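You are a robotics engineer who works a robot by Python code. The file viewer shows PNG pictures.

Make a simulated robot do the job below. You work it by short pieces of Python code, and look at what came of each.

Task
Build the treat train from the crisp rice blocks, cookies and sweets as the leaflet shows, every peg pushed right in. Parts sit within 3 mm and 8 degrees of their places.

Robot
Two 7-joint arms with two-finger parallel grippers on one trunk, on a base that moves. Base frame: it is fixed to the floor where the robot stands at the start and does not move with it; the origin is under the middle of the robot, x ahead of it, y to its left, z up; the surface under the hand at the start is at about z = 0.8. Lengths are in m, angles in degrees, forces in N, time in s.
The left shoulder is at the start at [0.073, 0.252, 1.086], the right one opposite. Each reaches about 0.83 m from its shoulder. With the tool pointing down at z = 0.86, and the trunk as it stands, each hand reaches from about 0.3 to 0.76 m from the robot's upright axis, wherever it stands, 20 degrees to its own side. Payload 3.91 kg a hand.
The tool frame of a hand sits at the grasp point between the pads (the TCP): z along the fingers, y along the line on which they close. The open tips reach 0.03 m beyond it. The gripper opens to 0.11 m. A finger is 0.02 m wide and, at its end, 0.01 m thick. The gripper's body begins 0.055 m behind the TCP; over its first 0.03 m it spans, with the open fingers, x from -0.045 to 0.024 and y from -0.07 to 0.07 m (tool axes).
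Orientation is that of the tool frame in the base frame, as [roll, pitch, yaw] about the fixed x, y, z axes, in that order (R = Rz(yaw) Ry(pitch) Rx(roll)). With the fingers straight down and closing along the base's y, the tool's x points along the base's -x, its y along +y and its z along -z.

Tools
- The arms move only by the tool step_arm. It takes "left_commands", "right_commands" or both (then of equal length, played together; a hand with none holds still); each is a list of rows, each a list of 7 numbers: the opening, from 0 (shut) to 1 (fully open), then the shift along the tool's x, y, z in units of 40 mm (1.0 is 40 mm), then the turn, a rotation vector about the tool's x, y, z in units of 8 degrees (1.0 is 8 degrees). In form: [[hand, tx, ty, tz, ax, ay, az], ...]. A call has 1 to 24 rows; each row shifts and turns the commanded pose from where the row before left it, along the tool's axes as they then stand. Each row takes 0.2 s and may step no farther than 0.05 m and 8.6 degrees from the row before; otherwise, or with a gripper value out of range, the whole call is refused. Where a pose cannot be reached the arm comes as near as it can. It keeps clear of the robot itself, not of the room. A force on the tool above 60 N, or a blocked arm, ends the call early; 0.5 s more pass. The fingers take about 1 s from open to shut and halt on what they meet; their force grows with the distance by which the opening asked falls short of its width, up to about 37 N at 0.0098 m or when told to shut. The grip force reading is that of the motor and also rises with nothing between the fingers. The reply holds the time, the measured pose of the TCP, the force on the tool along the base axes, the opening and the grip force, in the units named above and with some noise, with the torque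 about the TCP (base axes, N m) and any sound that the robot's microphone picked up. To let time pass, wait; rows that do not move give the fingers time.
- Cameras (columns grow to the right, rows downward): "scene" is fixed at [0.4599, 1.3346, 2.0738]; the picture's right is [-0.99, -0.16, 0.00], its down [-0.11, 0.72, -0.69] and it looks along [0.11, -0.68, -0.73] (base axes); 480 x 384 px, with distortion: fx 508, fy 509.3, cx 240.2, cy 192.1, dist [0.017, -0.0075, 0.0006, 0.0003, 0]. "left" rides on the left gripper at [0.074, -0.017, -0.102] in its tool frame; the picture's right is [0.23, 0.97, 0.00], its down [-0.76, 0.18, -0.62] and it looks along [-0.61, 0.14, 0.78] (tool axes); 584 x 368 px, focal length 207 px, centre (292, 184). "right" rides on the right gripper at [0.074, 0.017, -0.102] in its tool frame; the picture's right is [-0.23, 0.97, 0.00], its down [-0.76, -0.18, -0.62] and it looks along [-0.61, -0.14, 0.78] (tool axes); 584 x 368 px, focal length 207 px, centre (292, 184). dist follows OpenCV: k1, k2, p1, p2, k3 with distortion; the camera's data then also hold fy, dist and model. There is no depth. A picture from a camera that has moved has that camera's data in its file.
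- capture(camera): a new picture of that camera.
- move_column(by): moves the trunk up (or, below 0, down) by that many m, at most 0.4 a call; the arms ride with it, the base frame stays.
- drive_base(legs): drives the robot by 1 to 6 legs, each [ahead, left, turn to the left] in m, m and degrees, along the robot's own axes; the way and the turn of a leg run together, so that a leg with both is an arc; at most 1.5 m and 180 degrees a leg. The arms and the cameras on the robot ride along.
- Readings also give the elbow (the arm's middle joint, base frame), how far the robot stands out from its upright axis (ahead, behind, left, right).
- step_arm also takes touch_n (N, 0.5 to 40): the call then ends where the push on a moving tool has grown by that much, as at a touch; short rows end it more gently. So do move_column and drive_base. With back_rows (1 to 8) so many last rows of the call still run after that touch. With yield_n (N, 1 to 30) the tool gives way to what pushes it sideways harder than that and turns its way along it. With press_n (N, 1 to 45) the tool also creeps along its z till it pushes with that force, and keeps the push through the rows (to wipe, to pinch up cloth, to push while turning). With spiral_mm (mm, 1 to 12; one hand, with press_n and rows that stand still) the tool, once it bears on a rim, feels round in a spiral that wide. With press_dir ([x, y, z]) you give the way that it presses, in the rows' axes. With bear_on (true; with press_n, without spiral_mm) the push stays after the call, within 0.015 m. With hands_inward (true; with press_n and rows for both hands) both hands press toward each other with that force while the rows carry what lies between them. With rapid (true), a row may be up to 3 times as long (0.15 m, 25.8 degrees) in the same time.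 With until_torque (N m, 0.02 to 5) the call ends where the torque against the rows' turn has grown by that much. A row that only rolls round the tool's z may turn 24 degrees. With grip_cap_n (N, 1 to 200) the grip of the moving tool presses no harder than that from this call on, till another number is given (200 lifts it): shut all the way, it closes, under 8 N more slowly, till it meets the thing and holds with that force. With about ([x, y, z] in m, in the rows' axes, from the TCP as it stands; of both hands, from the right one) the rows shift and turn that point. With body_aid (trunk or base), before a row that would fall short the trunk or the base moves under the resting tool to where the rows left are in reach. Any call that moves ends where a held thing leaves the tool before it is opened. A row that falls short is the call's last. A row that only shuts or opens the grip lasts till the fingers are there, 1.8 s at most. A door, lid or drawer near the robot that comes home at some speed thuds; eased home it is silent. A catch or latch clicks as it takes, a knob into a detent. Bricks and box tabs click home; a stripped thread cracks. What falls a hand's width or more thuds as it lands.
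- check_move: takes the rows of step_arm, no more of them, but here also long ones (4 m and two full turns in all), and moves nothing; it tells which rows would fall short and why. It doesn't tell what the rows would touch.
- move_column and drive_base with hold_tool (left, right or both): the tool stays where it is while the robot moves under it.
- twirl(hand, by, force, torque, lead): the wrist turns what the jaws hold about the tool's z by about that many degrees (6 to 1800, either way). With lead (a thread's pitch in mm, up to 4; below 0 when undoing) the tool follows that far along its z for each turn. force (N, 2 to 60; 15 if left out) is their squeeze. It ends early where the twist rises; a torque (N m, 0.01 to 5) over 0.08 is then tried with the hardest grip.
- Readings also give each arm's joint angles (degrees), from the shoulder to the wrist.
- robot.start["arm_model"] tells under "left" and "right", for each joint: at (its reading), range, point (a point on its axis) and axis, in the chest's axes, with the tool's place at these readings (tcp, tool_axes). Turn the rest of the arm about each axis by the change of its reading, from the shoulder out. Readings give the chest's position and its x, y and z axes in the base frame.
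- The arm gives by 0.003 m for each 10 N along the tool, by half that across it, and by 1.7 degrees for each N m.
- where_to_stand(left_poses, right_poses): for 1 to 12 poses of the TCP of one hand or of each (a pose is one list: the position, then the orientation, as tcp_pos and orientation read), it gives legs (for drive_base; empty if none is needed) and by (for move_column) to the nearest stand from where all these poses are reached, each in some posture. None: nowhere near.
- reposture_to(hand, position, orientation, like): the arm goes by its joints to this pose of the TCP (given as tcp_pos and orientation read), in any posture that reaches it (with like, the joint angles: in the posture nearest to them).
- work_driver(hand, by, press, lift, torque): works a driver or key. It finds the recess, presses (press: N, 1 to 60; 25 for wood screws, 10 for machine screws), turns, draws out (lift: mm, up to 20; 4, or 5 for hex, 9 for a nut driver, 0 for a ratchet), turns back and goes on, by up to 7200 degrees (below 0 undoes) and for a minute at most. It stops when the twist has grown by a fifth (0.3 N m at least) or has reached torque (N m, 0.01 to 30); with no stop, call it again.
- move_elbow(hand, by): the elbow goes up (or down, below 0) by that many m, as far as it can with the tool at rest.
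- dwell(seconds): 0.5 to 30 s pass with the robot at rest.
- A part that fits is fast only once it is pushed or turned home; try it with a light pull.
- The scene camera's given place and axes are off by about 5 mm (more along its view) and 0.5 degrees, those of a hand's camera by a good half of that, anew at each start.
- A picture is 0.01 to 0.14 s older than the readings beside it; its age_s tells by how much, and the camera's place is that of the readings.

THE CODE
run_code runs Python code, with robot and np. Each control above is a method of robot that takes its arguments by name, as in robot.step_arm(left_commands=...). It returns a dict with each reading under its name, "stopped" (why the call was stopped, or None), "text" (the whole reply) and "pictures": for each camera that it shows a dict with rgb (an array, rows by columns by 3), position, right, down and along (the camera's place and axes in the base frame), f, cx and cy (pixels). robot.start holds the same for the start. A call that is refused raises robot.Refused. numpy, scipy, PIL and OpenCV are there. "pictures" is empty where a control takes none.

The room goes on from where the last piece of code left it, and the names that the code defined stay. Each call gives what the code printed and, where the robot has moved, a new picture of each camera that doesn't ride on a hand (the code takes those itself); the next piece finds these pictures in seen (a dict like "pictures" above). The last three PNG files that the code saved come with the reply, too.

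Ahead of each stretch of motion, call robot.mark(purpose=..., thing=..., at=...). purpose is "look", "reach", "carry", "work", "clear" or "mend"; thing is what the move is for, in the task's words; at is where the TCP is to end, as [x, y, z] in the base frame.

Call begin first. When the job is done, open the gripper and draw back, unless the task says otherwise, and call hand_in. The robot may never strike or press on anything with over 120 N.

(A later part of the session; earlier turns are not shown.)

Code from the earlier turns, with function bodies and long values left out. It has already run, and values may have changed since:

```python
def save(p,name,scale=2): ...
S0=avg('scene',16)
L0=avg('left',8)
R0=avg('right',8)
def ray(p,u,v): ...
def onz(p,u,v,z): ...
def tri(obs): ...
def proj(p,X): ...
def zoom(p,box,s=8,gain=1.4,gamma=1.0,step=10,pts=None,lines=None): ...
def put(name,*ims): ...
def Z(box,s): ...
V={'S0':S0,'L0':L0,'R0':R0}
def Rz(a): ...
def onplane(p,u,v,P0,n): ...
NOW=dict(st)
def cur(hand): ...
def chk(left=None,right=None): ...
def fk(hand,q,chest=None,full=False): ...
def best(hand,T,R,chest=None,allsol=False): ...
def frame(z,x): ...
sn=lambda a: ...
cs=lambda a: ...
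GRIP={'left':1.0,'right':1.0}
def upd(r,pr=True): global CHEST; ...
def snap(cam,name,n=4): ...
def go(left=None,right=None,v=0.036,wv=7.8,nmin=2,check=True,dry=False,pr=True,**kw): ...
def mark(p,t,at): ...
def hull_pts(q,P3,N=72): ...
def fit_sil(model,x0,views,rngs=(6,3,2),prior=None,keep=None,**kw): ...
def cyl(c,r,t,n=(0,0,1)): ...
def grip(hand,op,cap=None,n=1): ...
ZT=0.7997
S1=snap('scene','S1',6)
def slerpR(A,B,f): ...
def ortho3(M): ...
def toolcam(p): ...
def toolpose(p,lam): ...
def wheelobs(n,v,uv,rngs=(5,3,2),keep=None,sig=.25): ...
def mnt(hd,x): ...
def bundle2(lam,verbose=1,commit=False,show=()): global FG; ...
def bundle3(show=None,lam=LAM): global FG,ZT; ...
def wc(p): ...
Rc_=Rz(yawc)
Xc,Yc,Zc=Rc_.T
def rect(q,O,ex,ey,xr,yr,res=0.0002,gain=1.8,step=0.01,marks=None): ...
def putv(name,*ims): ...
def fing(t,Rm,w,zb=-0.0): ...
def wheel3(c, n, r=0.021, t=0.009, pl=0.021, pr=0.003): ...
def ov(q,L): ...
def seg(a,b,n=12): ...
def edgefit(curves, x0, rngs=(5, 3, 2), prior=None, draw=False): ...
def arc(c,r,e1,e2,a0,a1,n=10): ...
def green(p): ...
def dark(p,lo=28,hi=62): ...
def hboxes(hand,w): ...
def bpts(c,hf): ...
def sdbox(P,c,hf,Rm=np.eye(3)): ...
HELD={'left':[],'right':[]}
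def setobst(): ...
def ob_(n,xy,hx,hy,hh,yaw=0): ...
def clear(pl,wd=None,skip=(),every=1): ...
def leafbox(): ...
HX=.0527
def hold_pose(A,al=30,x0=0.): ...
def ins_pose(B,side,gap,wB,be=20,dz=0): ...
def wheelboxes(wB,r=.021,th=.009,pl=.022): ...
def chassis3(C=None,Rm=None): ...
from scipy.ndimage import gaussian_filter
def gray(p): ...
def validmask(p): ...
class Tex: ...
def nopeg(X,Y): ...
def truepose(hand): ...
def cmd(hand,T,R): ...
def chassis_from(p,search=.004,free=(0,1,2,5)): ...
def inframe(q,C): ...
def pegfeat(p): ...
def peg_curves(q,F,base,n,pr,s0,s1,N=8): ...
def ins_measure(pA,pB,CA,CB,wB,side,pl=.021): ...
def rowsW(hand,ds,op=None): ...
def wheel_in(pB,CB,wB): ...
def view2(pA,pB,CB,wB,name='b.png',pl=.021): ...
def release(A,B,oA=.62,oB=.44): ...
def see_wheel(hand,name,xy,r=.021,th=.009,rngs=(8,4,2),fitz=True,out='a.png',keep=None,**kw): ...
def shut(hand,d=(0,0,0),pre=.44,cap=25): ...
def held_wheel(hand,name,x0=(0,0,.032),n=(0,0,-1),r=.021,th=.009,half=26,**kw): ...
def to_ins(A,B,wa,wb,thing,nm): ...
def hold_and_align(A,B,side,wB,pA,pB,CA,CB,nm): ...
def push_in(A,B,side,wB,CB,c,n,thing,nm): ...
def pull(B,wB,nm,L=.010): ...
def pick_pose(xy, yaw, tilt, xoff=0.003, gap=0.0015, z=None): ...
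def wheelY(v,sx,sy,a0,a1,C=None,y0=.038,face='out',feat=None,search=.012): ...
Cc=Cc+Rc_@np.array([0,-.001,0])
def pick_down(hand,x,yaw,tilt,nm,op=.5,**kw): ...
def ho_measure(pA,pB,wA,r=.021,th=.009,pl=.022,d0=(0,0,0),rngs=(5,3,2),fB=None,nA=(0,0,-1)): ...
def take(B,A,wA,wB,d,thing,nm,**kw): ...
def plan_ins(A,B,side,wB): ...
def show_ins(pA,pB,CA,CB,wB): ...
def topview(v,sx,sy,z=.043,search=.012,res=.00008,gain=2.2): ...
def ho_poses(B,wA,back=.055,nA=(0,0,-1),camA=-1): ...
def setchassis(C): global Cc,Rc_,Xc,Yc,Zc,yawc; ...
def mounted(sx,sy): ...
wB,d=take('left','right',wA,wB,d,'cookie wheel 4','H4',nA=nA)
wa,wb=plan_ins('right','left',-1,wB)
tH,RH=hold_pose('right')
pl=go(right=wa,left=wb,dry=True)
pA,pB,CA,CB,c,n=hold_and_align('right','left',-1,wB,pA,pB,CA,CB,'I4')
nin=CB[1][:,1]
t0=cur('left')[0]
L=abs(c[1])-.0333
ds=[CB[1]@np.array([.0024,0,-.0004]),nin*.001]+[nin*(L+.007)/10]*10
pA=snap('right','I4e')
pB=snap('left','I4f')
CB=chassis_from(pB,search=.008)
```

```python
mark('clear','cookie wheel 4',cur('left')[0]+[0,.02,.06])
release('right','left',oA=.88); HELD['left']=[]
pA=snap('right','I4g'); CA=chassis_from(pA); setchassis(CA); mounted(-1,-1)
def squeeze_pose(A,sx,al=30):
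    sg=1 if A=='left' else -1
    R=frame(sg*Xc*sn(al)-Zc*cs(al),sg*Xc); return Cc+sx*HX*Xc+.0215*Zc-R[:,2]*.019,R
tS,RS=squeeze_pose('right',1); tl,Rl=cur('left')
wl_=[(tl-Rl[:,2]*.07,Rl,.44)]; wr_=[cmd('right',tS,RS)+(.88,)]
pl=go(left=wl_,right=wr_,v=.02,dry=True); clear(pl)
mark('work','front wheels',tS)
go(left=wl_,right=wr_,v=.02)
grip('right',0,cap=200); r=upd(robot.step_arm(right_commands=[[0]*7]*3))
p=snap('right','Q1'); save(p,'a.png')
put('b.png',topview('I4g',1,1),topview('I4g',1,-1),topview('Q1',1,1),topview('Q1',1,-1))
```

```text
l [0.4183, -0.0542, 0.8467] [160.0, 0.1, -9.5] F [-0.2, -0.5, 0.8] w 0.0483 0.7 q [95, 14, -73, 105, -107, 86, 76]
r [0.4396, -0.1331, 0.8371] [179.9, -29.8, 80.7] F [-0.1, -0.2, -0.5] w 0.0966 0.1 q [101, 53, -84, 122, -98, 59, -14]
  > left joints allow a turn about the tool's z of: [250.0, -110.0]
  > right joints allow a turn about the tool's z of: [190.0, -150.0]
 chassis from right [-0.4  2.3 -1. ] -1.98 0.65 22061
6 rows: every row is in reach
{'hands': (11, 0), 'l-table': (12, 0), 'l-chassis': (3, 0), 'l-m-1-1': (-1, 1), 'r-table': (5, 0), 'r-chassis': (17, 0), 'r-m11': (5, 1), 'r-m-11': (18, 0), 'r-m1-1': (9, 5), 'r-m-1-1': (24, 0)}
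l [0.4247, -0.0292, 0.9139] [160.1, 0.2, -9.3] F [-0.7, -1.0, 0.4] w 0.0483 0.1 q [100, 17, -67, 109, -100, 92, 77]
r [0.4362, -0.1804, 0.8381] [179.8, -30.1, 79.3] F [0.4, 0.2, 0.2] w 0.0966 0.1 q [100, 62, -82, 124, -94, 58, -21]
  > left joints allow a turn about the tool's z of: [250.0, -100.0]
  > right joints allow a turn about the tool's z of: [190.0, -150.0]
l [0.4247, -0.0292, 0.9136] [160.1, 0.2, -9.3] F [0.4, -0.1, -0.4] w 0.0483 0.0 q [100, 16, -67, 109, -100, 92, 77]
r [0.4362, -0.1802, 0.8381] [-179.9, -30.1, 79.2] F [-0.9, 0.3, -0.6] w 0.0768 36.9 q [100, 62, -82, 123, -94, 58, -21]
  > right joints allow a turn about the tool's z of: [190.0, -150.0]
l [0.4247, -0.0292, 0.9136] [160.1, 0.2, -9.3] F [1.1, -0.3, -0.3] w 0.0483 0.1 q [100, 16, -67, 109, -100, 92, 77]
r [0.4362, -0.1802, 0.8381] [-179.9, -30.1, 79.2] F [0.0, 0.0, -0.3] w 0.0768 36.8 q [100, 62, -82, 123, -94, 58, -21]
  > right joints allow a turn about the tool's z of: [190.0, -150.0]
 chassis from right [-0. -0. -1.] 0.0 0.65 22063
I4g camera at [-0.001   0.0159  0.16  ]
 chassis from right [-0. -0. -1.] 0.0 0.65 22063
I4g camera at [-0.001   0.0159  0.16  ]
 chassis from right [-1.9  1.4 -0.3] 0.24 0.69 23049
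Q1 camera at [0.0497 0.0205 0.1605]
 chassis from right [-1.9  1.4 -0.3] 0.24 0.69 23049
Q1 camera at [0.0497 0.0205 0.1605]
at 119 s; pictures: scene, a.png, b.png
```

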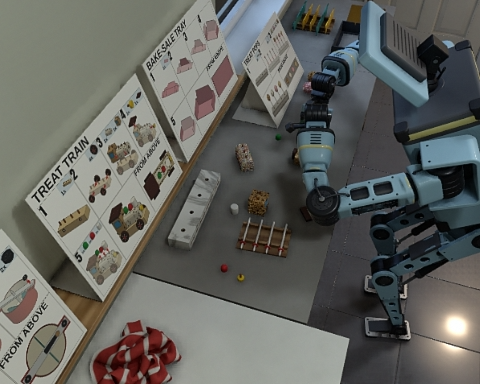

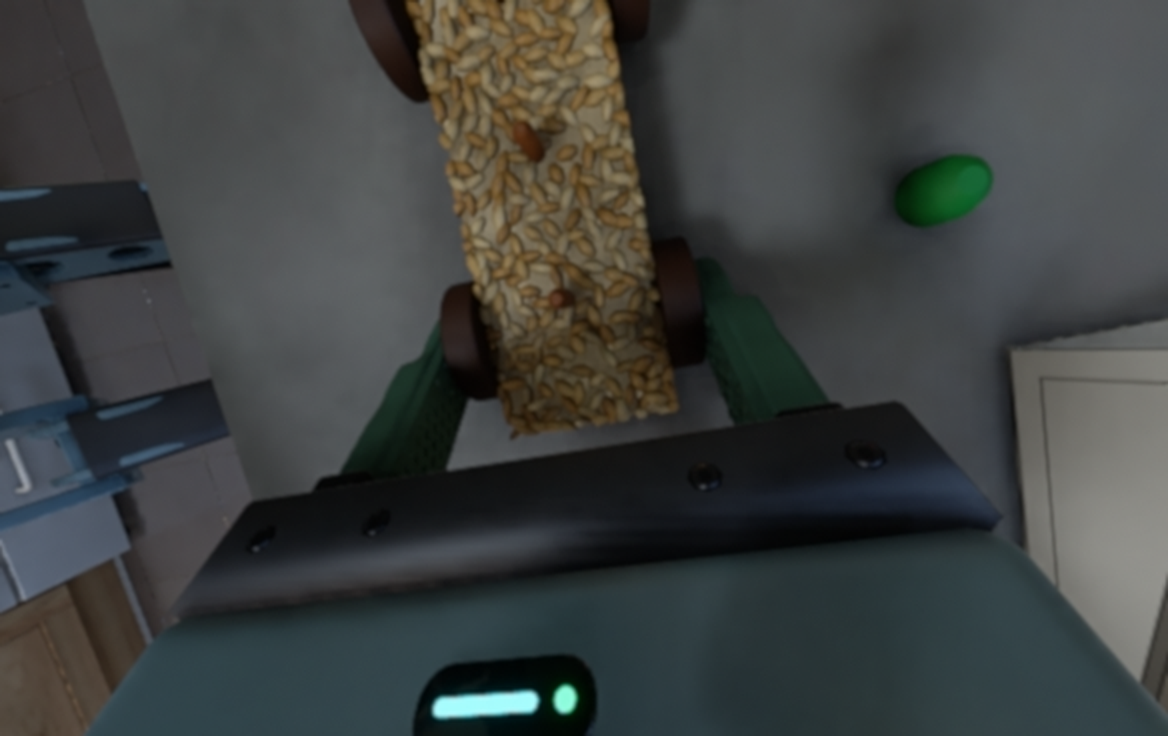

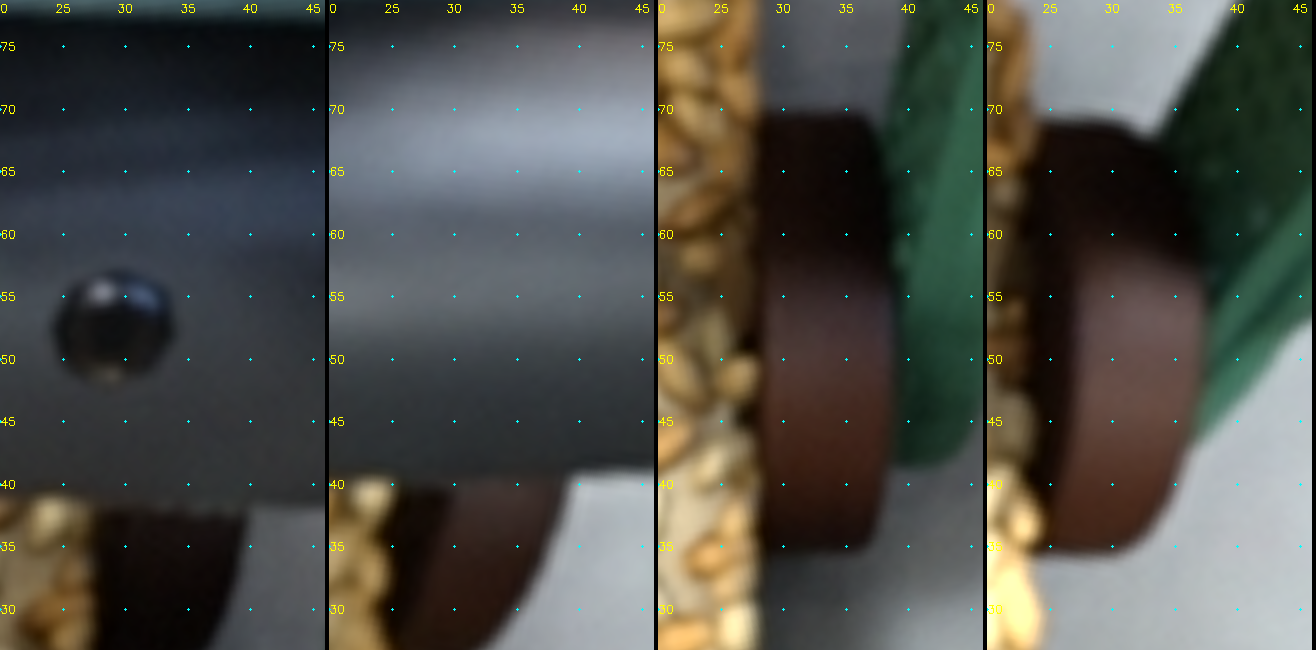

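```python
grip('right',.84)
p=snap('right','Q2')
put('b.png',topview('Q1',1,1),topview('Q2',1,1),topview('Q1',1,-1),topview('Q2',1,-1))
p=snap('left','Q3'); save(p,'a.png')
```

```text
l [0.4248, -0.0292, 0.9136] [160.1, 0.2, -9.3] F [0.4, 0.6, 1.6] w 0.0483 0.1 q [100, 16, -67, 109, -100, 92, 77]
r [0.4362, -0.1802, 0.8381] [-179.9, -30.1, 79.2] F [-1.0, -0.1, 0.7] w 0.0928 0.1 q [100, 62, -82, 123, -94, 58, -21]
  > right joints allow a turn about the tool's z of: [190.0, -150.0]
 chassis from right [-1.9  1.4 -0.3] 0.24 0.69 23049
Q1 camera at [0.0497 0.0205 0.1605]
 chassis from right [-2.   1.4 -0.3] 0.26 0.7 23048
Q2 camera at [0.0498 0.0205 0.1606]
 chassis from right [-1.9  1.4 -0.3] 0.24 0.69 23049
Q1 camera at [0.0497 0.0205 0.1605]
 chassis from right [-2.   1.4 -0.3] 0.26 0.7 23048
Q2 camera at [0.0498 0.0205 0.1606]
at 121 s; pictures: scene, b.png, a.png
```

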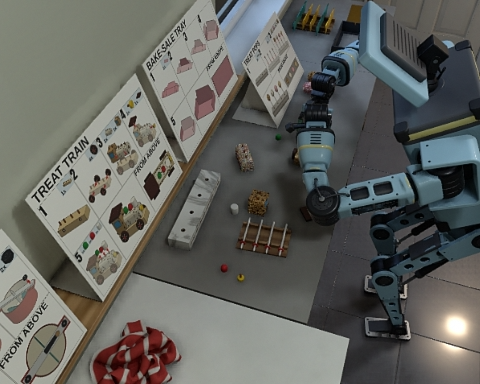

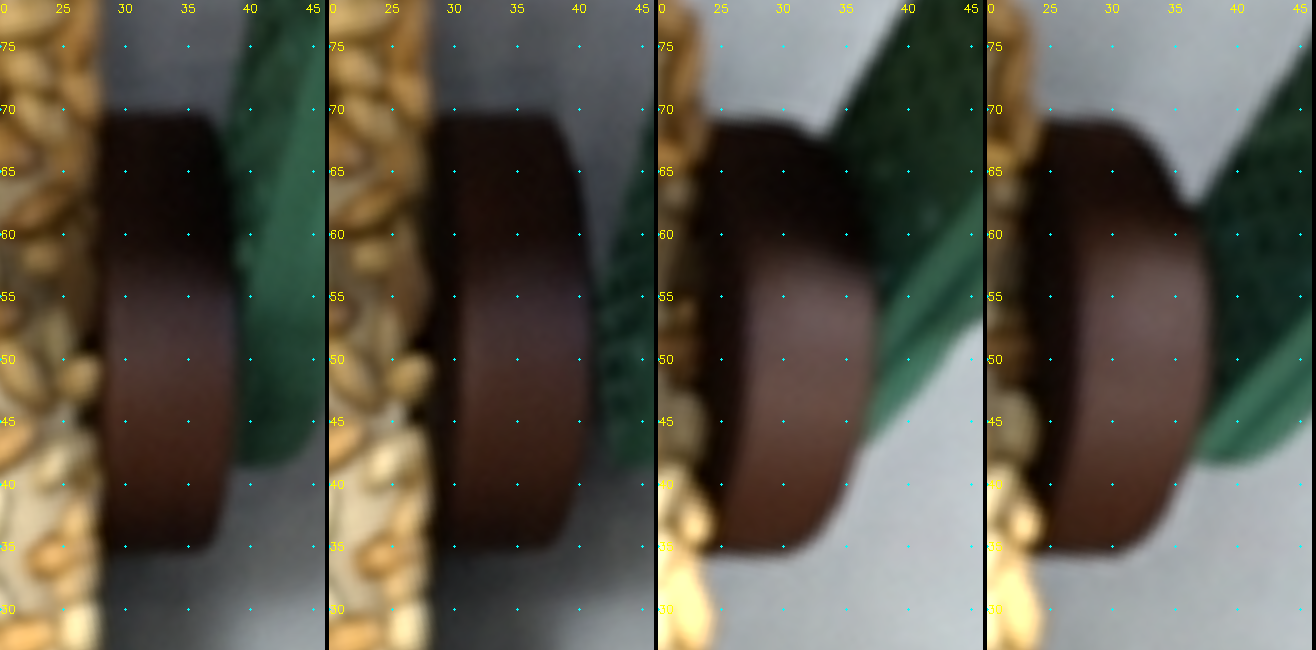

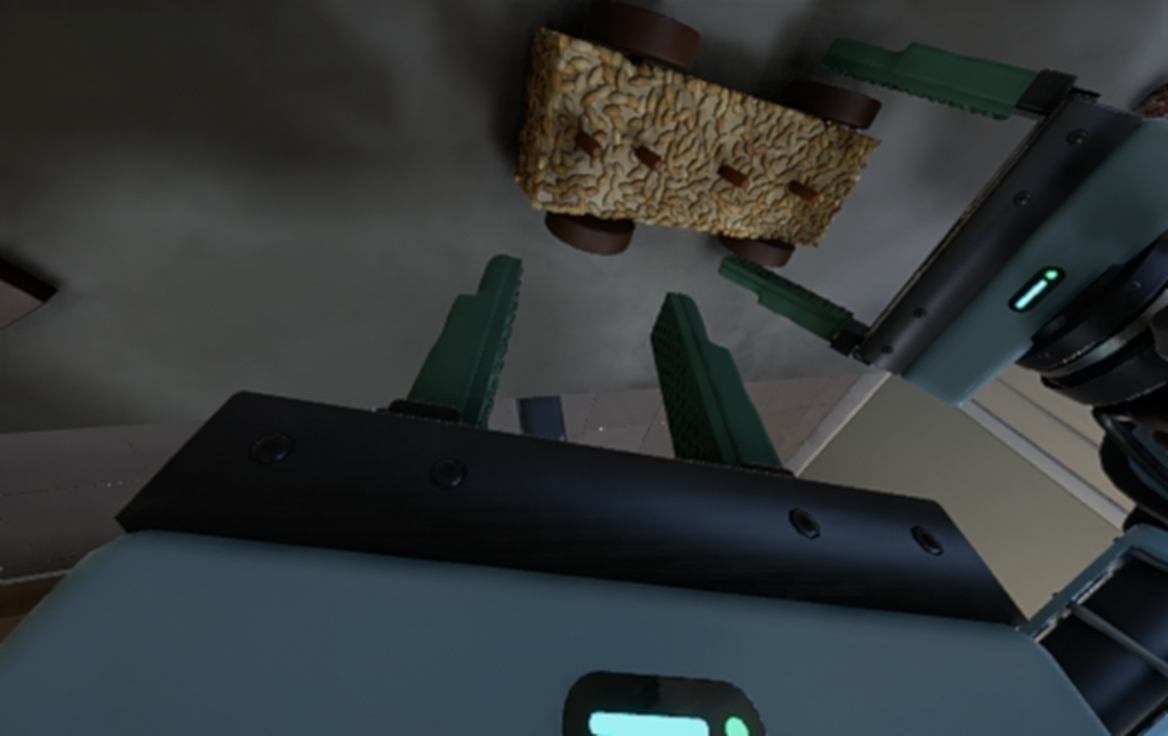

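```python
setchassis(chassis_from(V['Q2']))
put('a.png',zoom(V['L24'],(55,85,170,225),6,gain=1.6),zoom(V['R20'],(385,5,505,125),6,gain=1.8))
put('b.png',zoom(V['L15'],(55,95,170,225),6,gain=1.6),zoom(V['R2'],(385,15,505,135),6,gain=1.8))
for v in V:
    if V[v]['cam']!='scene':
        q=wc(V[v]); X=np.array([.587,.2,.84]); Y=np.array([.665,-.02,.83]); o=[]
        for P_ in (X,Y):
            uv=proj(q,P_)[0]; ok=(P_-q['position'])@q['along']>0.02 and 10<uv[0]<574 and 10<uv[1]<215
            o.append((np.round(uv).astype(int).tolist(),round(float(np.linalg.norm(P_-q['position'])),2)) if ok else None)
        if any(o): print(v,o)
```

```text
chassis from right [-2.   1.4 -0.3] 0.26 0.7 23048
L0 [([212, 175], 0.46), ([109, 181], 0.6)]
R0 [([429, 133], 0.5), ([323, 181], 0.5)]
L6 [None, ([167, 168], 0.41)]
R2 [None, ([439, 72], 0.34)]
R3 [None, ([474, 77], 0.3)]
R4 [None, ([471, 78], 0.3)]
R5 [None, ([457, 195], 0.32)]
R6 [None, ([457, 194], 0.32)]
R7 [None, ([465, 201], 0.32)]
R8 [None, ([457, 213], 0.34)]
R9 [None, ([459, 213], 0.34)]
R10 [None, ([458, 212], 0.34)]
R11 [None, ([459, 211], 0.34)]
L15 [None, ([112, 169], 0.31)]
R15 [([378, 118], 0.45), None]
L16 [None, ([112, 170], 0.31)]
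H2a [([378, 118], 0.45), None]
H2b [None, ([69, 205], 0.28)]
H2c [([378, 118], 0.45), None]
H2d [None, ([69, 205], 0.28)]
R20 [None, ([437, 62], 0.34)]
R21 [None, ([437, 62], 0.34)]
H3b [None, ([467, 66], 0.29)]
H3d [None, ([464, 68], 0.29)]
L24 [None, ([109, 170], 0.31)]
L25 [None, ([110, 170], 0.31)]
H4b [None, ([67, 205], 0.27)]
H4d [None, ([68, 205], 0.27)]
at 121 s; pictures: a.png, b.png
```

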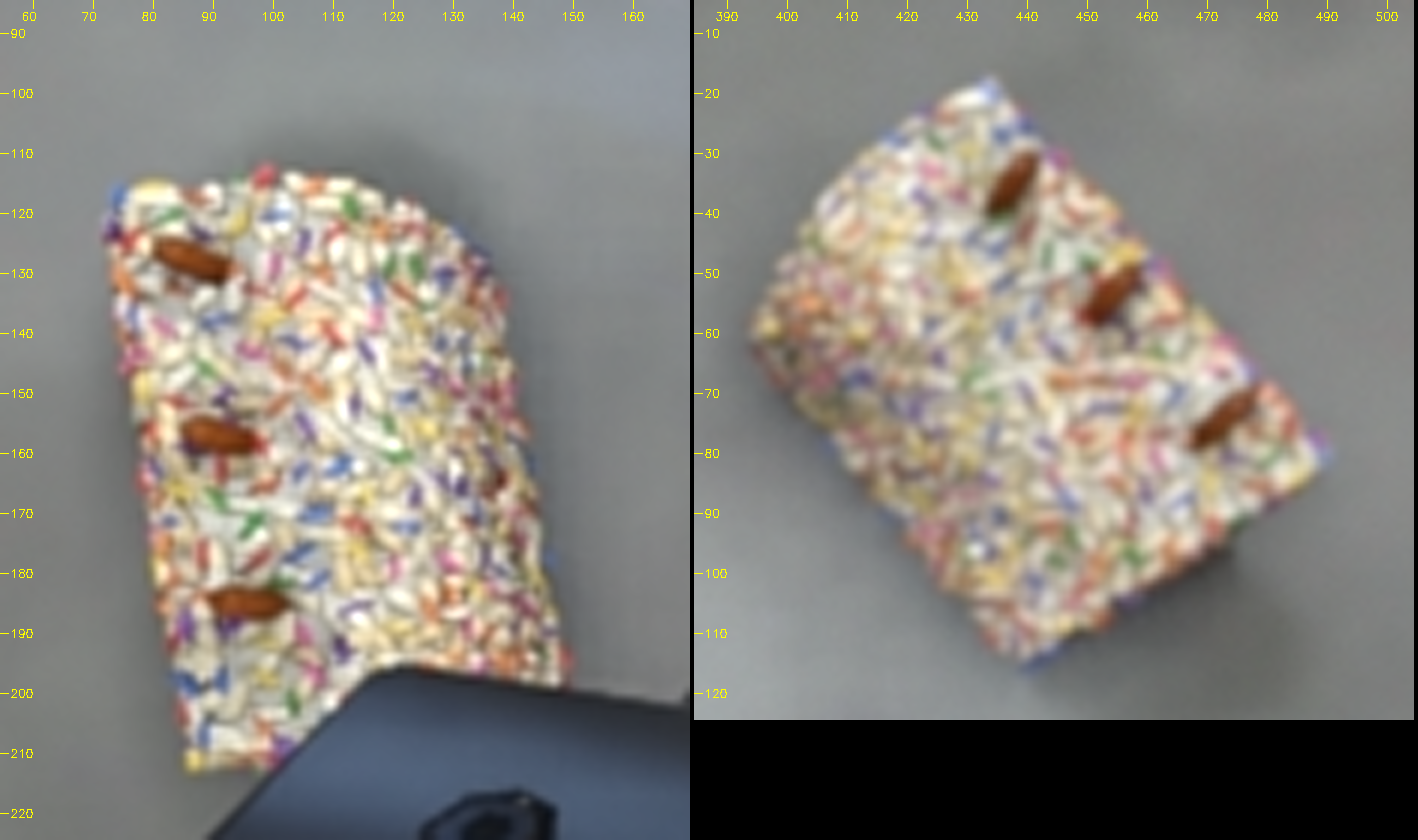

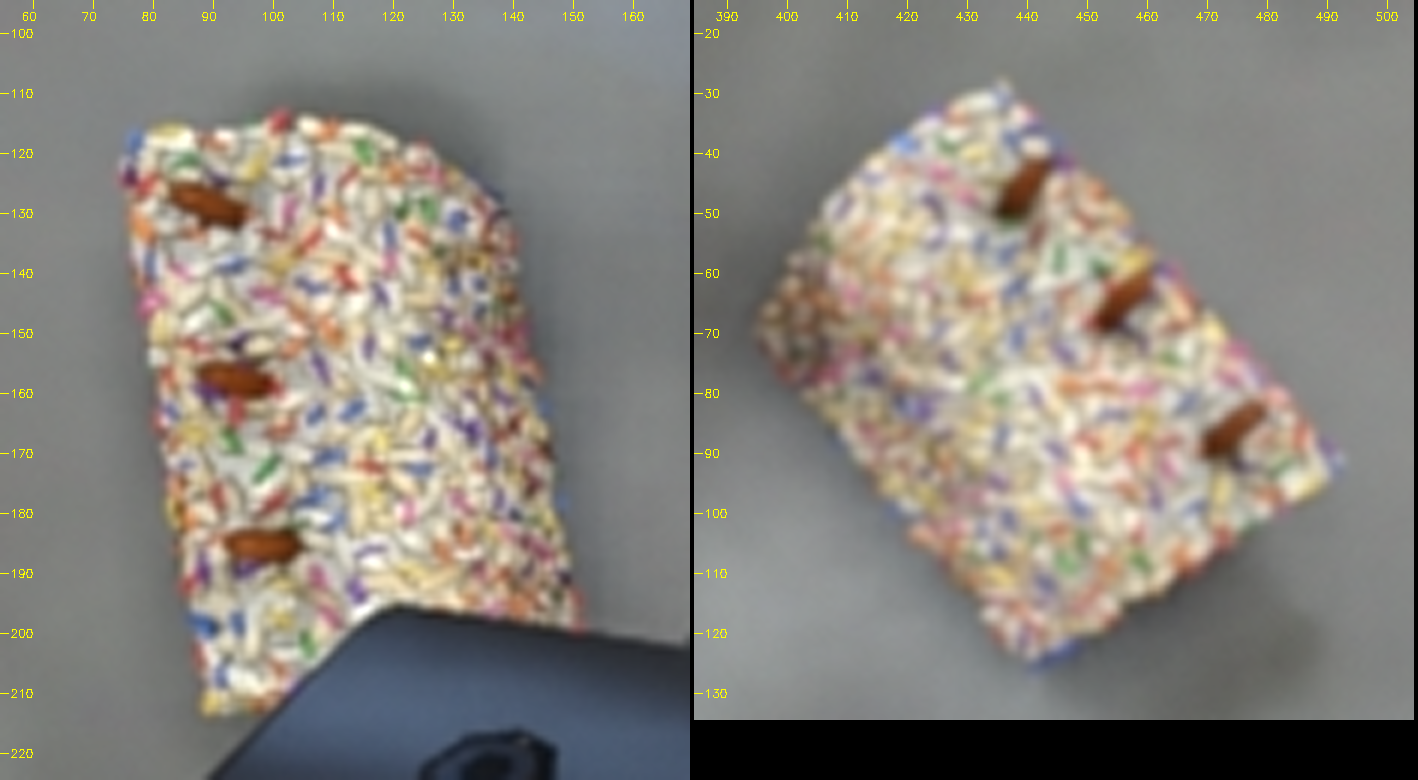

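```python
z1=Z((55,85),6); z2=Z((385,5),6); z3=Z((125,130),8); z4=Z((55,95),6); z5=Z((385,15),6)
BP=[]
for a,b,c_,d_,e in (((247,603),(1012,184),(313,389),(263,546),(1023,189)),((220,436),(1110,295),(219,333),(237,380),(1122,301)),((192,260),(1224,420),(122,277),(208,205),(1232,432))):
    X=tri([(wc(V['L24']),*z1(*a)),(wc(V['R20']),*z2(b[0]-694,b[1])),(wc(V['L6']),*z3(*c_)),(wc(V['L15']),*z4(*d_)),(wc(V['R2']),*z5(e[0]-694,e[1]))]); print(X[0]-[0,0,ZT],X[1]); BP.append(X[0])
BP=np.array(BP); dv=BP[2]-BP[0]; yawb=np.degrees(np.arctan2(dv[1],dv[0])); print(yawb,np.linalg.norm(np.diff(BP,axis=0),axis=1))
def boilerpts(x):  # x,y (centre), yaw(rad), length, half width, height, chamfer
    L,w,H,ch=x[3:7]; sec=[(w,0),(w,H-ch),(w-ch,H)]; P=[(sx*L/2,sy*a,b) for sx in(-1,1) for sy in(-1,1) for a,b in sec]
    return np.array([x[0],x[1],ZT])+np.array(P)@Rz(np.degrees(x[2])).T
def sat(p):
    f=p['flt']; m=f.mean(-1); hp=np.abs(f-gaussian_filter(f,(1.5,1.5,0))).sum(-1)/(gaussian_filter(m,1.5)+10); return hp
c0=BP[1]-.004*dv/np.linalg.norm(dv)
vs=[wc(V[v]) for v in('R20','R2','L6','R0')]
x,E,m=fit_sil(boilerpts,[c0[0],c0[1],np.radians(yawb),.097,.022,.046,.01],vs,rngs=(4,3,2),prior=[.002,.002,.01,.004,.003,.004,.004]); print(x,np.degrees(x[2]),m); BO=x
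def hl(q,P): k=hull_pts(q,P); return [np.vstack([k,k[:1]])]
put('a.png',zoom(V['R20'],(385,5,505,125),5,gain=1.8,lines=hl(vs[0],boilerpts(x))),zoom(V['L6'],(125,130,215,200),6,gain=2,lines=hl(vs[2],boilerpts(x))),zoom(V['L24'],(55,85,170,225),4,gain=1.6,lines=hl(wc(V['L24']),boilerpts(x))))
put('b.png',zoom(L0,(185,140,240,205),10,gain=2),zoom(R0,(395,105,460,160),9,gain=2),zoom(S1,(240,182,275,222),12,gain=2))
```

```text
[ 0.6598 -0.0009  0.0492] [0.7, 0.7, 0.7, 0.5, 0.3]
[ 0.6706 -0.0277  0.0493] [0.9, 0.6, 0.9, 0.4, 0.4]
[ 0.6825 -0.0567  0.0491] [0.8, 0.8, 0.7, 0.6, 0.4]
-67.93360867289152 [0.0289 0.0314]
[ 0.6684 -0.0245 -1.1922  0.0991  0.0213  0.0444  0.008 ] -68.30883326059316 0.5215804639725974
at 121 s; pictures: a.png, b.png
```

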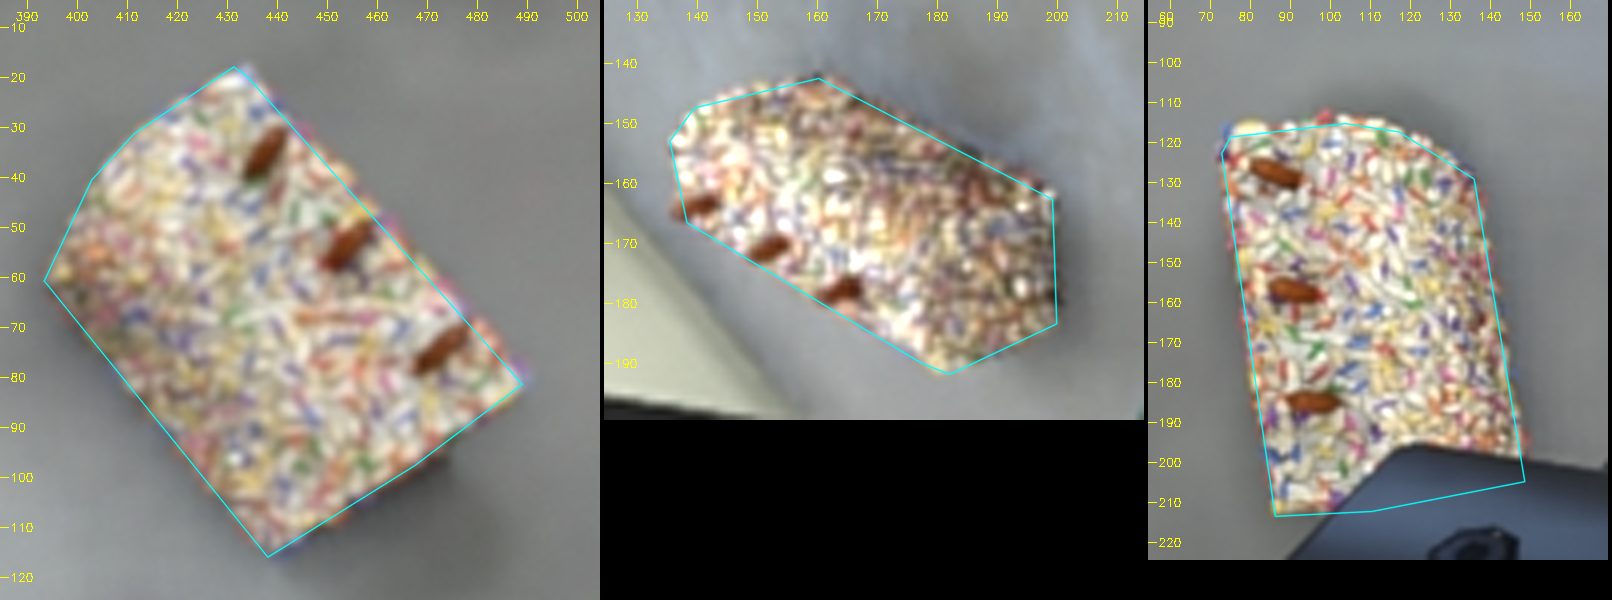

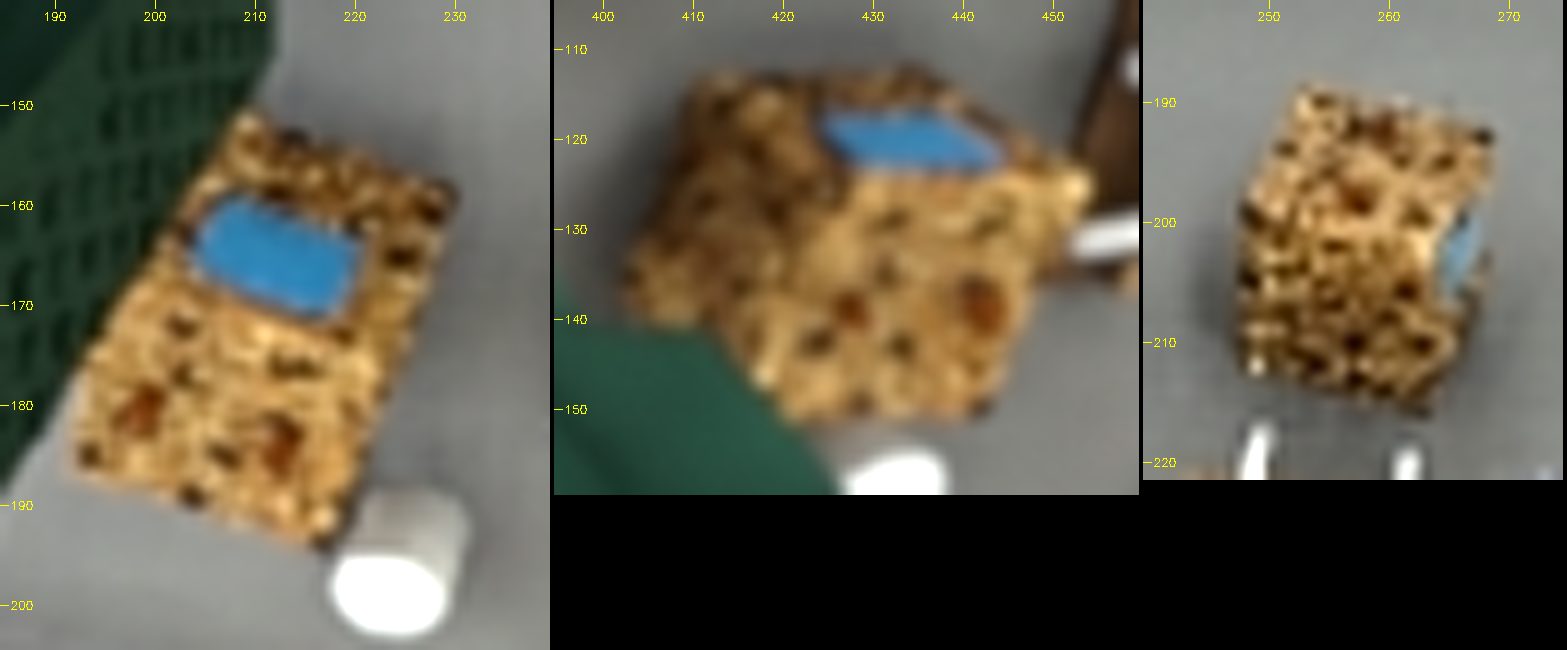

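```python
def boxpts(x,z0=None):
    P=[(sx*x[3]/2,sy*x[4]/2,b) for sx in(-1,1) for sy in(-1,1) for b in(0,x[5])]
    return np.array([x[0],x[1],ZT if z0 is None else z0])+np.array(P)@Rz(np.degrees(x[2])).T
za=Z((185,140),10); zb=Z((395,105),9); zc=Z((240,182),12)
k1=tri([(wc(L0),*za(142,412)),(wc(R0),*zb(849-554,312)),(wc(S1),*zc(1380-1143,128))]); k2=tri([(wc(L0),*za(282,445)),(wc(R0),*zb(982-554,305)),(wc(S1),*zc(1357-1143,198))]); print(k1,k2)
dv=k1[0]-k2[0]; c0=(k1[0]+k2[0])/2; print(np.degrees(np.arctan2(dv[1],dv[0])),np.linalg.norm(dv))
vs=[wc(V[v]) for v in('L0','R0','S1')]
x,E,m=fit_sil(boxpts,[c0[0],c0[1],np.radians(-99),.055,.055,.056],vs,rngs=(3,2,2),prior=[.002,.002,.05,.004,.004,.006]); print(x,np.degrees(x[2]),m); CB_=x
put('b.png',zoom(L0,(185,140,240,205),8,gain=2,lines=hl(vs[0],boxpts(x))),zoom(R0,(395,105,460,160),8,gain=2,lines=hl(vs[1],boxpts(x))),zoom(S1,(240,182,275,222),12,gain=2,lines=hl(vs[2],boxpts(x))))
ob_('boiler',BO[:2],.05,.022,.044,np.degrees(BO[2])); ob_('cab',CB_[:2],.028,.028,.057,np.degrees(CB_[2]))
ex=lambda yaw:np.array([cs(yaw),sn(yaw),0])
Rb=frame([0,0,-1],-ex(np.degrees(BO[2]))); gb=np.array([BO[0],BO[1],ZT+.0395])
Rk=frame([0,0,-1],ex(np.degrees(CB_[2]))); gk=np.array([CB_[0],CB_[1],ZT+.05])
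print(best('right',gb,Rb),best('left',gk,Rk))
tl,Rl=cur('left'); tr,Rr=cur('right')
wr_=[(tr-Rr[:,2]*.06,Rr,.84),(np.array([.56,-.11,.92]),slerpR(Rr,Rb,.7),.7),(gb+[0,0,.06],Rb,.66)]
wl_=[(np.array([.5,.1,.94]),slerpR(Rl,Rk,.6),.7),(gk+[0,0,.065],Rk,.74)]
pl=go(left=wl_,right=wr_,dry=True); clear(pl)
print(chk(left=[w[:2] for w in wl_]+[(gk,Rk)]*2,right=[w[:2] for w in wr_]+[(gb,Rb)]))
```

```text
(array([0.5854, 0.1832, 0.8665]), [0.7, 1.2, 0.6]) (array([0.5886, 0.2096, 0.8664]), [0.2, 0.1, 0.2])
-96.9295180207473 0.026612907981259603
[ 0.5856  0.1983 -1.8215  0.0472  0.051   0.0635] -104.36294860651013 0.5522712128907403
(11, [115, -12, -90, 19, -93, 85, -81], [0.39, -0.16, 1.06]) (33, [120, 34, -97, 83, -90, 82, -55], [0.37, 0.41, 1.08])
14 rows: every row is in reach
{'hands': (25, 11), 'r-table': (17, 0), 'r-chassis': (19, 0), 'r-cpegs': (19, 4), 'r-m11': (6, 0), 'r-m1-1': (6, 1)}
every row is in reach
at 121 s; pictures: scene, b.png
```

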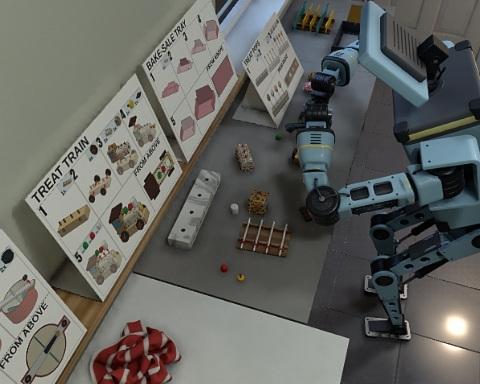

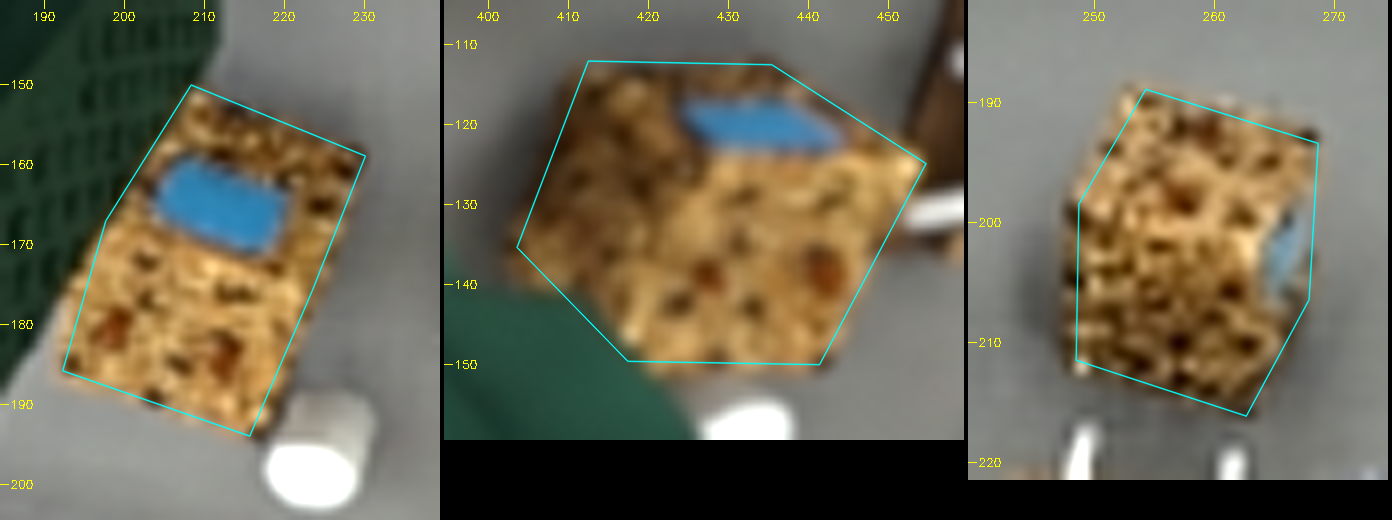

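```python
Rk=frame([0,0,-1],ex(-98)); gk=np.array([.587,.197,ZT+.0575]); ob_('cab',gk,.026,.028,.063,-98)
wl_=[(np.array([.5,.11,.945]),slerpR(Rl,Rk,.6),.7),(gk+[0,.008,.06],Rk,.72)]
wr_=[(tr-Rr[:,2]*.06,Rr,.84),(np.array([.56,-.11,.925]),slerpR(Rr,Rb,.7),.7),(gb+[-.004,-.004,.06],Rb,.64)]
mark('reach','boiler and cab blocks',gb)
go(left=wl_,right=wr_)
pR=snap('right','B1',6);pL=snap('left','K1',6)
save(pR,'a.png');save(pL,'b.png')
```

```text
STOPPED stopped in row 14 (right hand): the arm was blocked; the commanded pose is now the measured one
l [0.5813, 0.2016, 0.9173] [179.5, -0.3, -96.5] F [-0.5, -0.6, 0.1] w 0.0782 0.1 q [112, 34, -74, 85, -98, 101, -47]
r [0.6593, -0.0333, 0.8982] [-179.6, -0.7, 111.2] F [0.0, 0.6, 0.3] w 0.0705 0.1 q [120, -3, -89, 35, -91, 90, -73]
  > left joints allow a turn about the tool's z of: [120.0, -220.0]
  > right joints allow a turn about the tool's z of: [240.0, -100.0]
  > the right wrist leant on something, up to 14 N
  > stops so far: 1
  > stopped in row 14 (right hand): the arm was blocked; the commanded pose is now the measured one
at 125 s; pictures: scene, a.png, b.png
```

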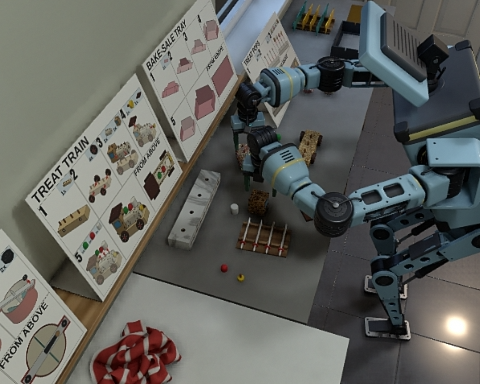

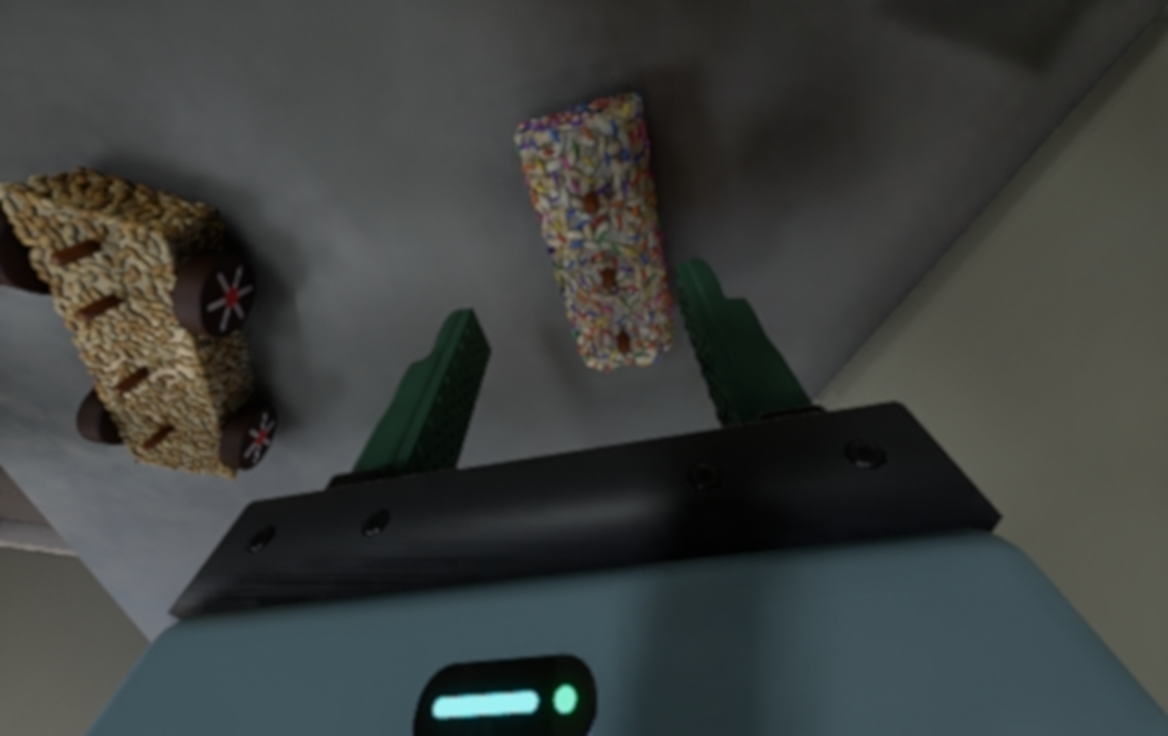

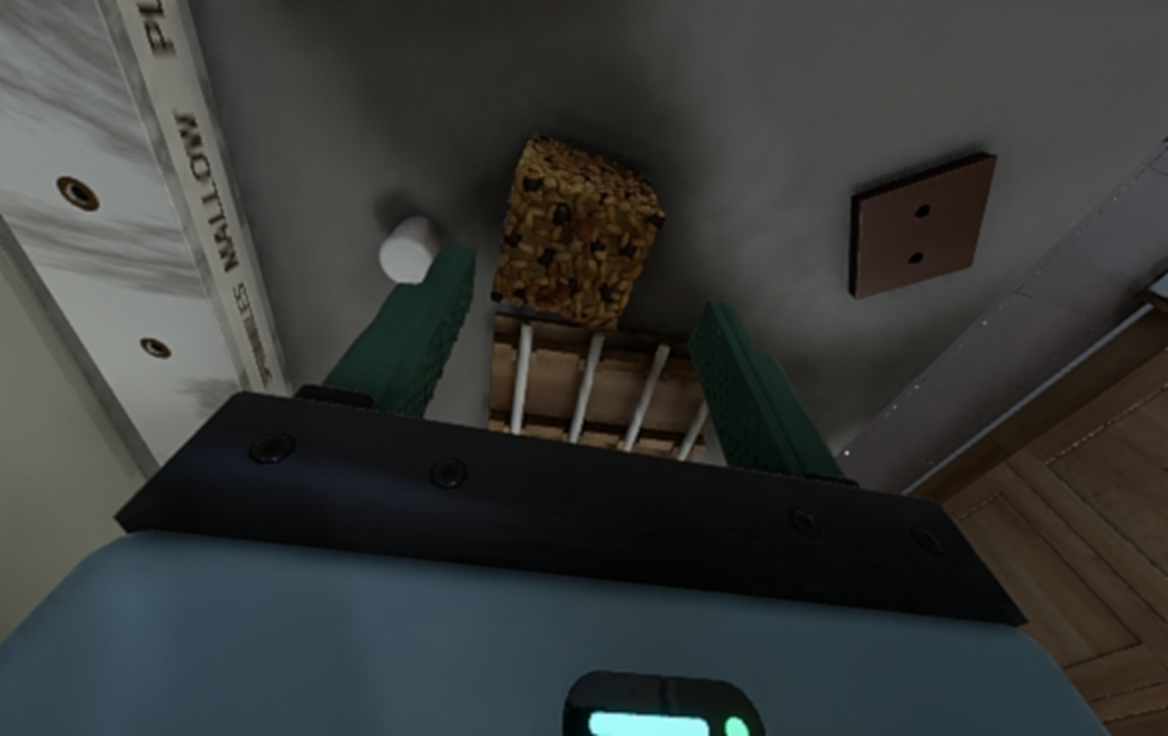

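```python
S2=snap('scene','S2',8)
put('a.png',zoom(S0,(120,20,310,300),4,gain=1.4),zoom(S2,(120,20,310,300),4,gain=1.4))
put('b.png',zoom(L0,(480,230,584,340),5,gain=2),zoom(R0,(520,290,584,350),6,gain=2),zoom(V['L20'],(470,260,584,330),5,gain=2))
print(NOW['right_elbow'],fk('right',NOW['right_joint angles'],full=True)[2])
```

```text
[0.4048, -0.2023, 1.0881] [[ 0.0723 -0.1826  1.0903]
 [ 0.0723 -0.2526  1.0903]
 [ 0.172  -0.247   1.0892]
 [ 0.4029 -0.204   1.0871]
 [ 0.4985 -0.1662  1.0867]
 [ 0.6617 -0.0358  1.0871]
 [ 0.6612 -0.0354  1.0322]]
at 125 s; pictures: a.png, b.png
```

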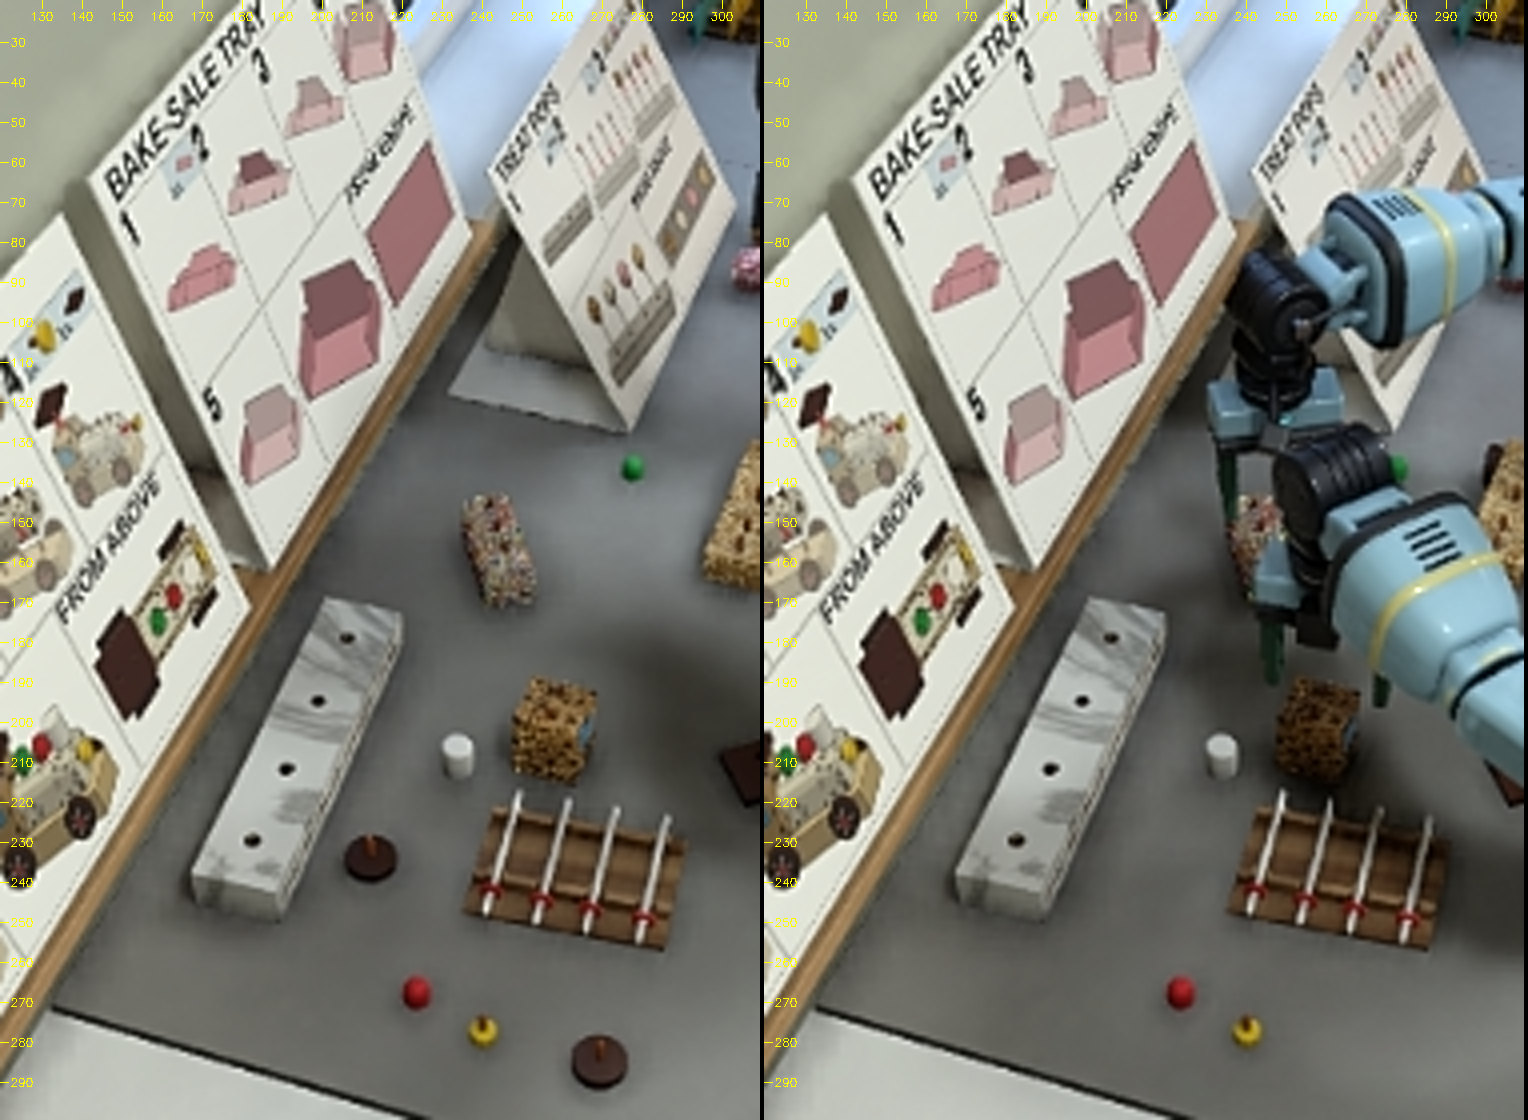

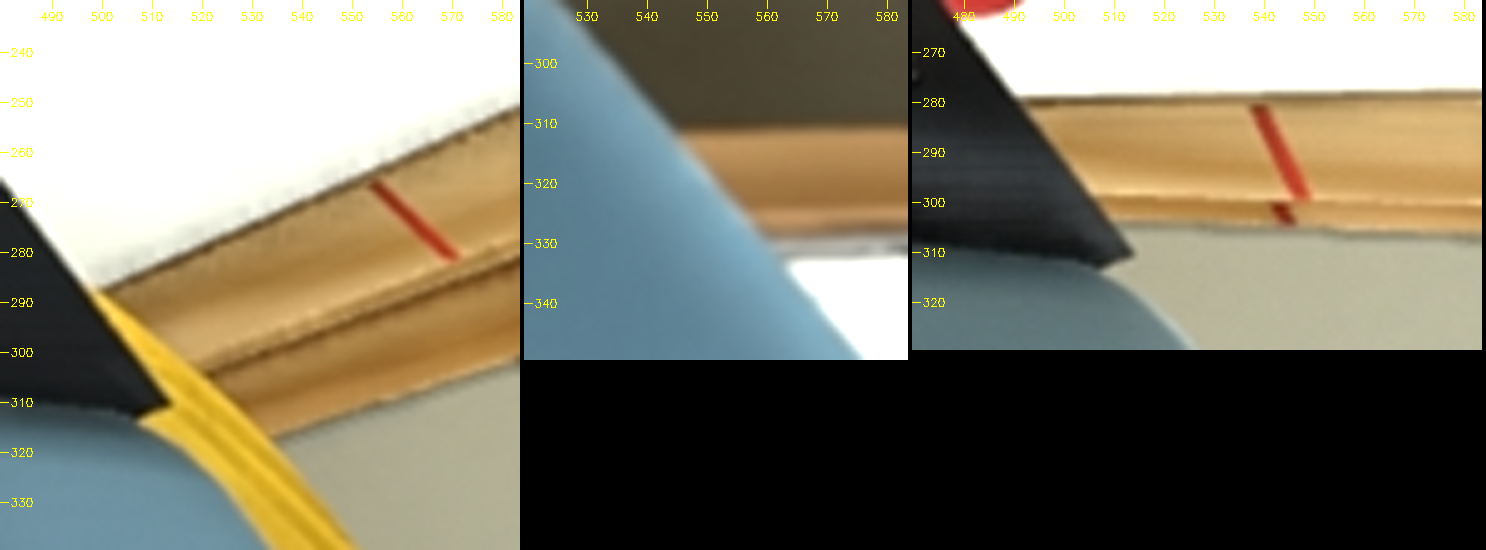

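```python
zz=Z((120,20),4)
def plane(q,a,b):
    o,d1=ray(q,*a); _,d2=ray(q,*b); n=np.cross(d1,d2); return n/np.linalg.norm(n),o
for nm,pts,vv in(('bottom',[(497,250),(283,590),(45,1005)],(311.2,310.5)),('top',[(478,248),(262,585),(15,1020)],(324,324))):
    n,o=plane(wc(S0),zz(*pts[0]),zz(*pts[2]))
    for u,v in((548,vv[0]),(582,vv[1])): 
        X=onplane(wc(R0),u,v,o,n); print(nm,X)
    print([onz(wc(S0),*zz(*p_),X[2]) for p_ in pts])
```

```text
bottom [0.7346 0.242  1.1098]
bottom [0.7421 0.2849 1.1099]
[array([ 0.6794, -0.0739,  1.1099]), array([0.7606, 0.351 , 1.1099]), array([0.8158, 0.7074, 1.1099])]
top [0.7415 0.2346 1.1221]
top [0.7479 0.2756 1.1232]
[array([ 0.6921, -0.0549,  1.1232]), array([0.7717, 0.362 , 1.1232]), array([0.8243, 0.7283, 1.1232])]
at 125 s; pictures: none, as the robot has not moved
```

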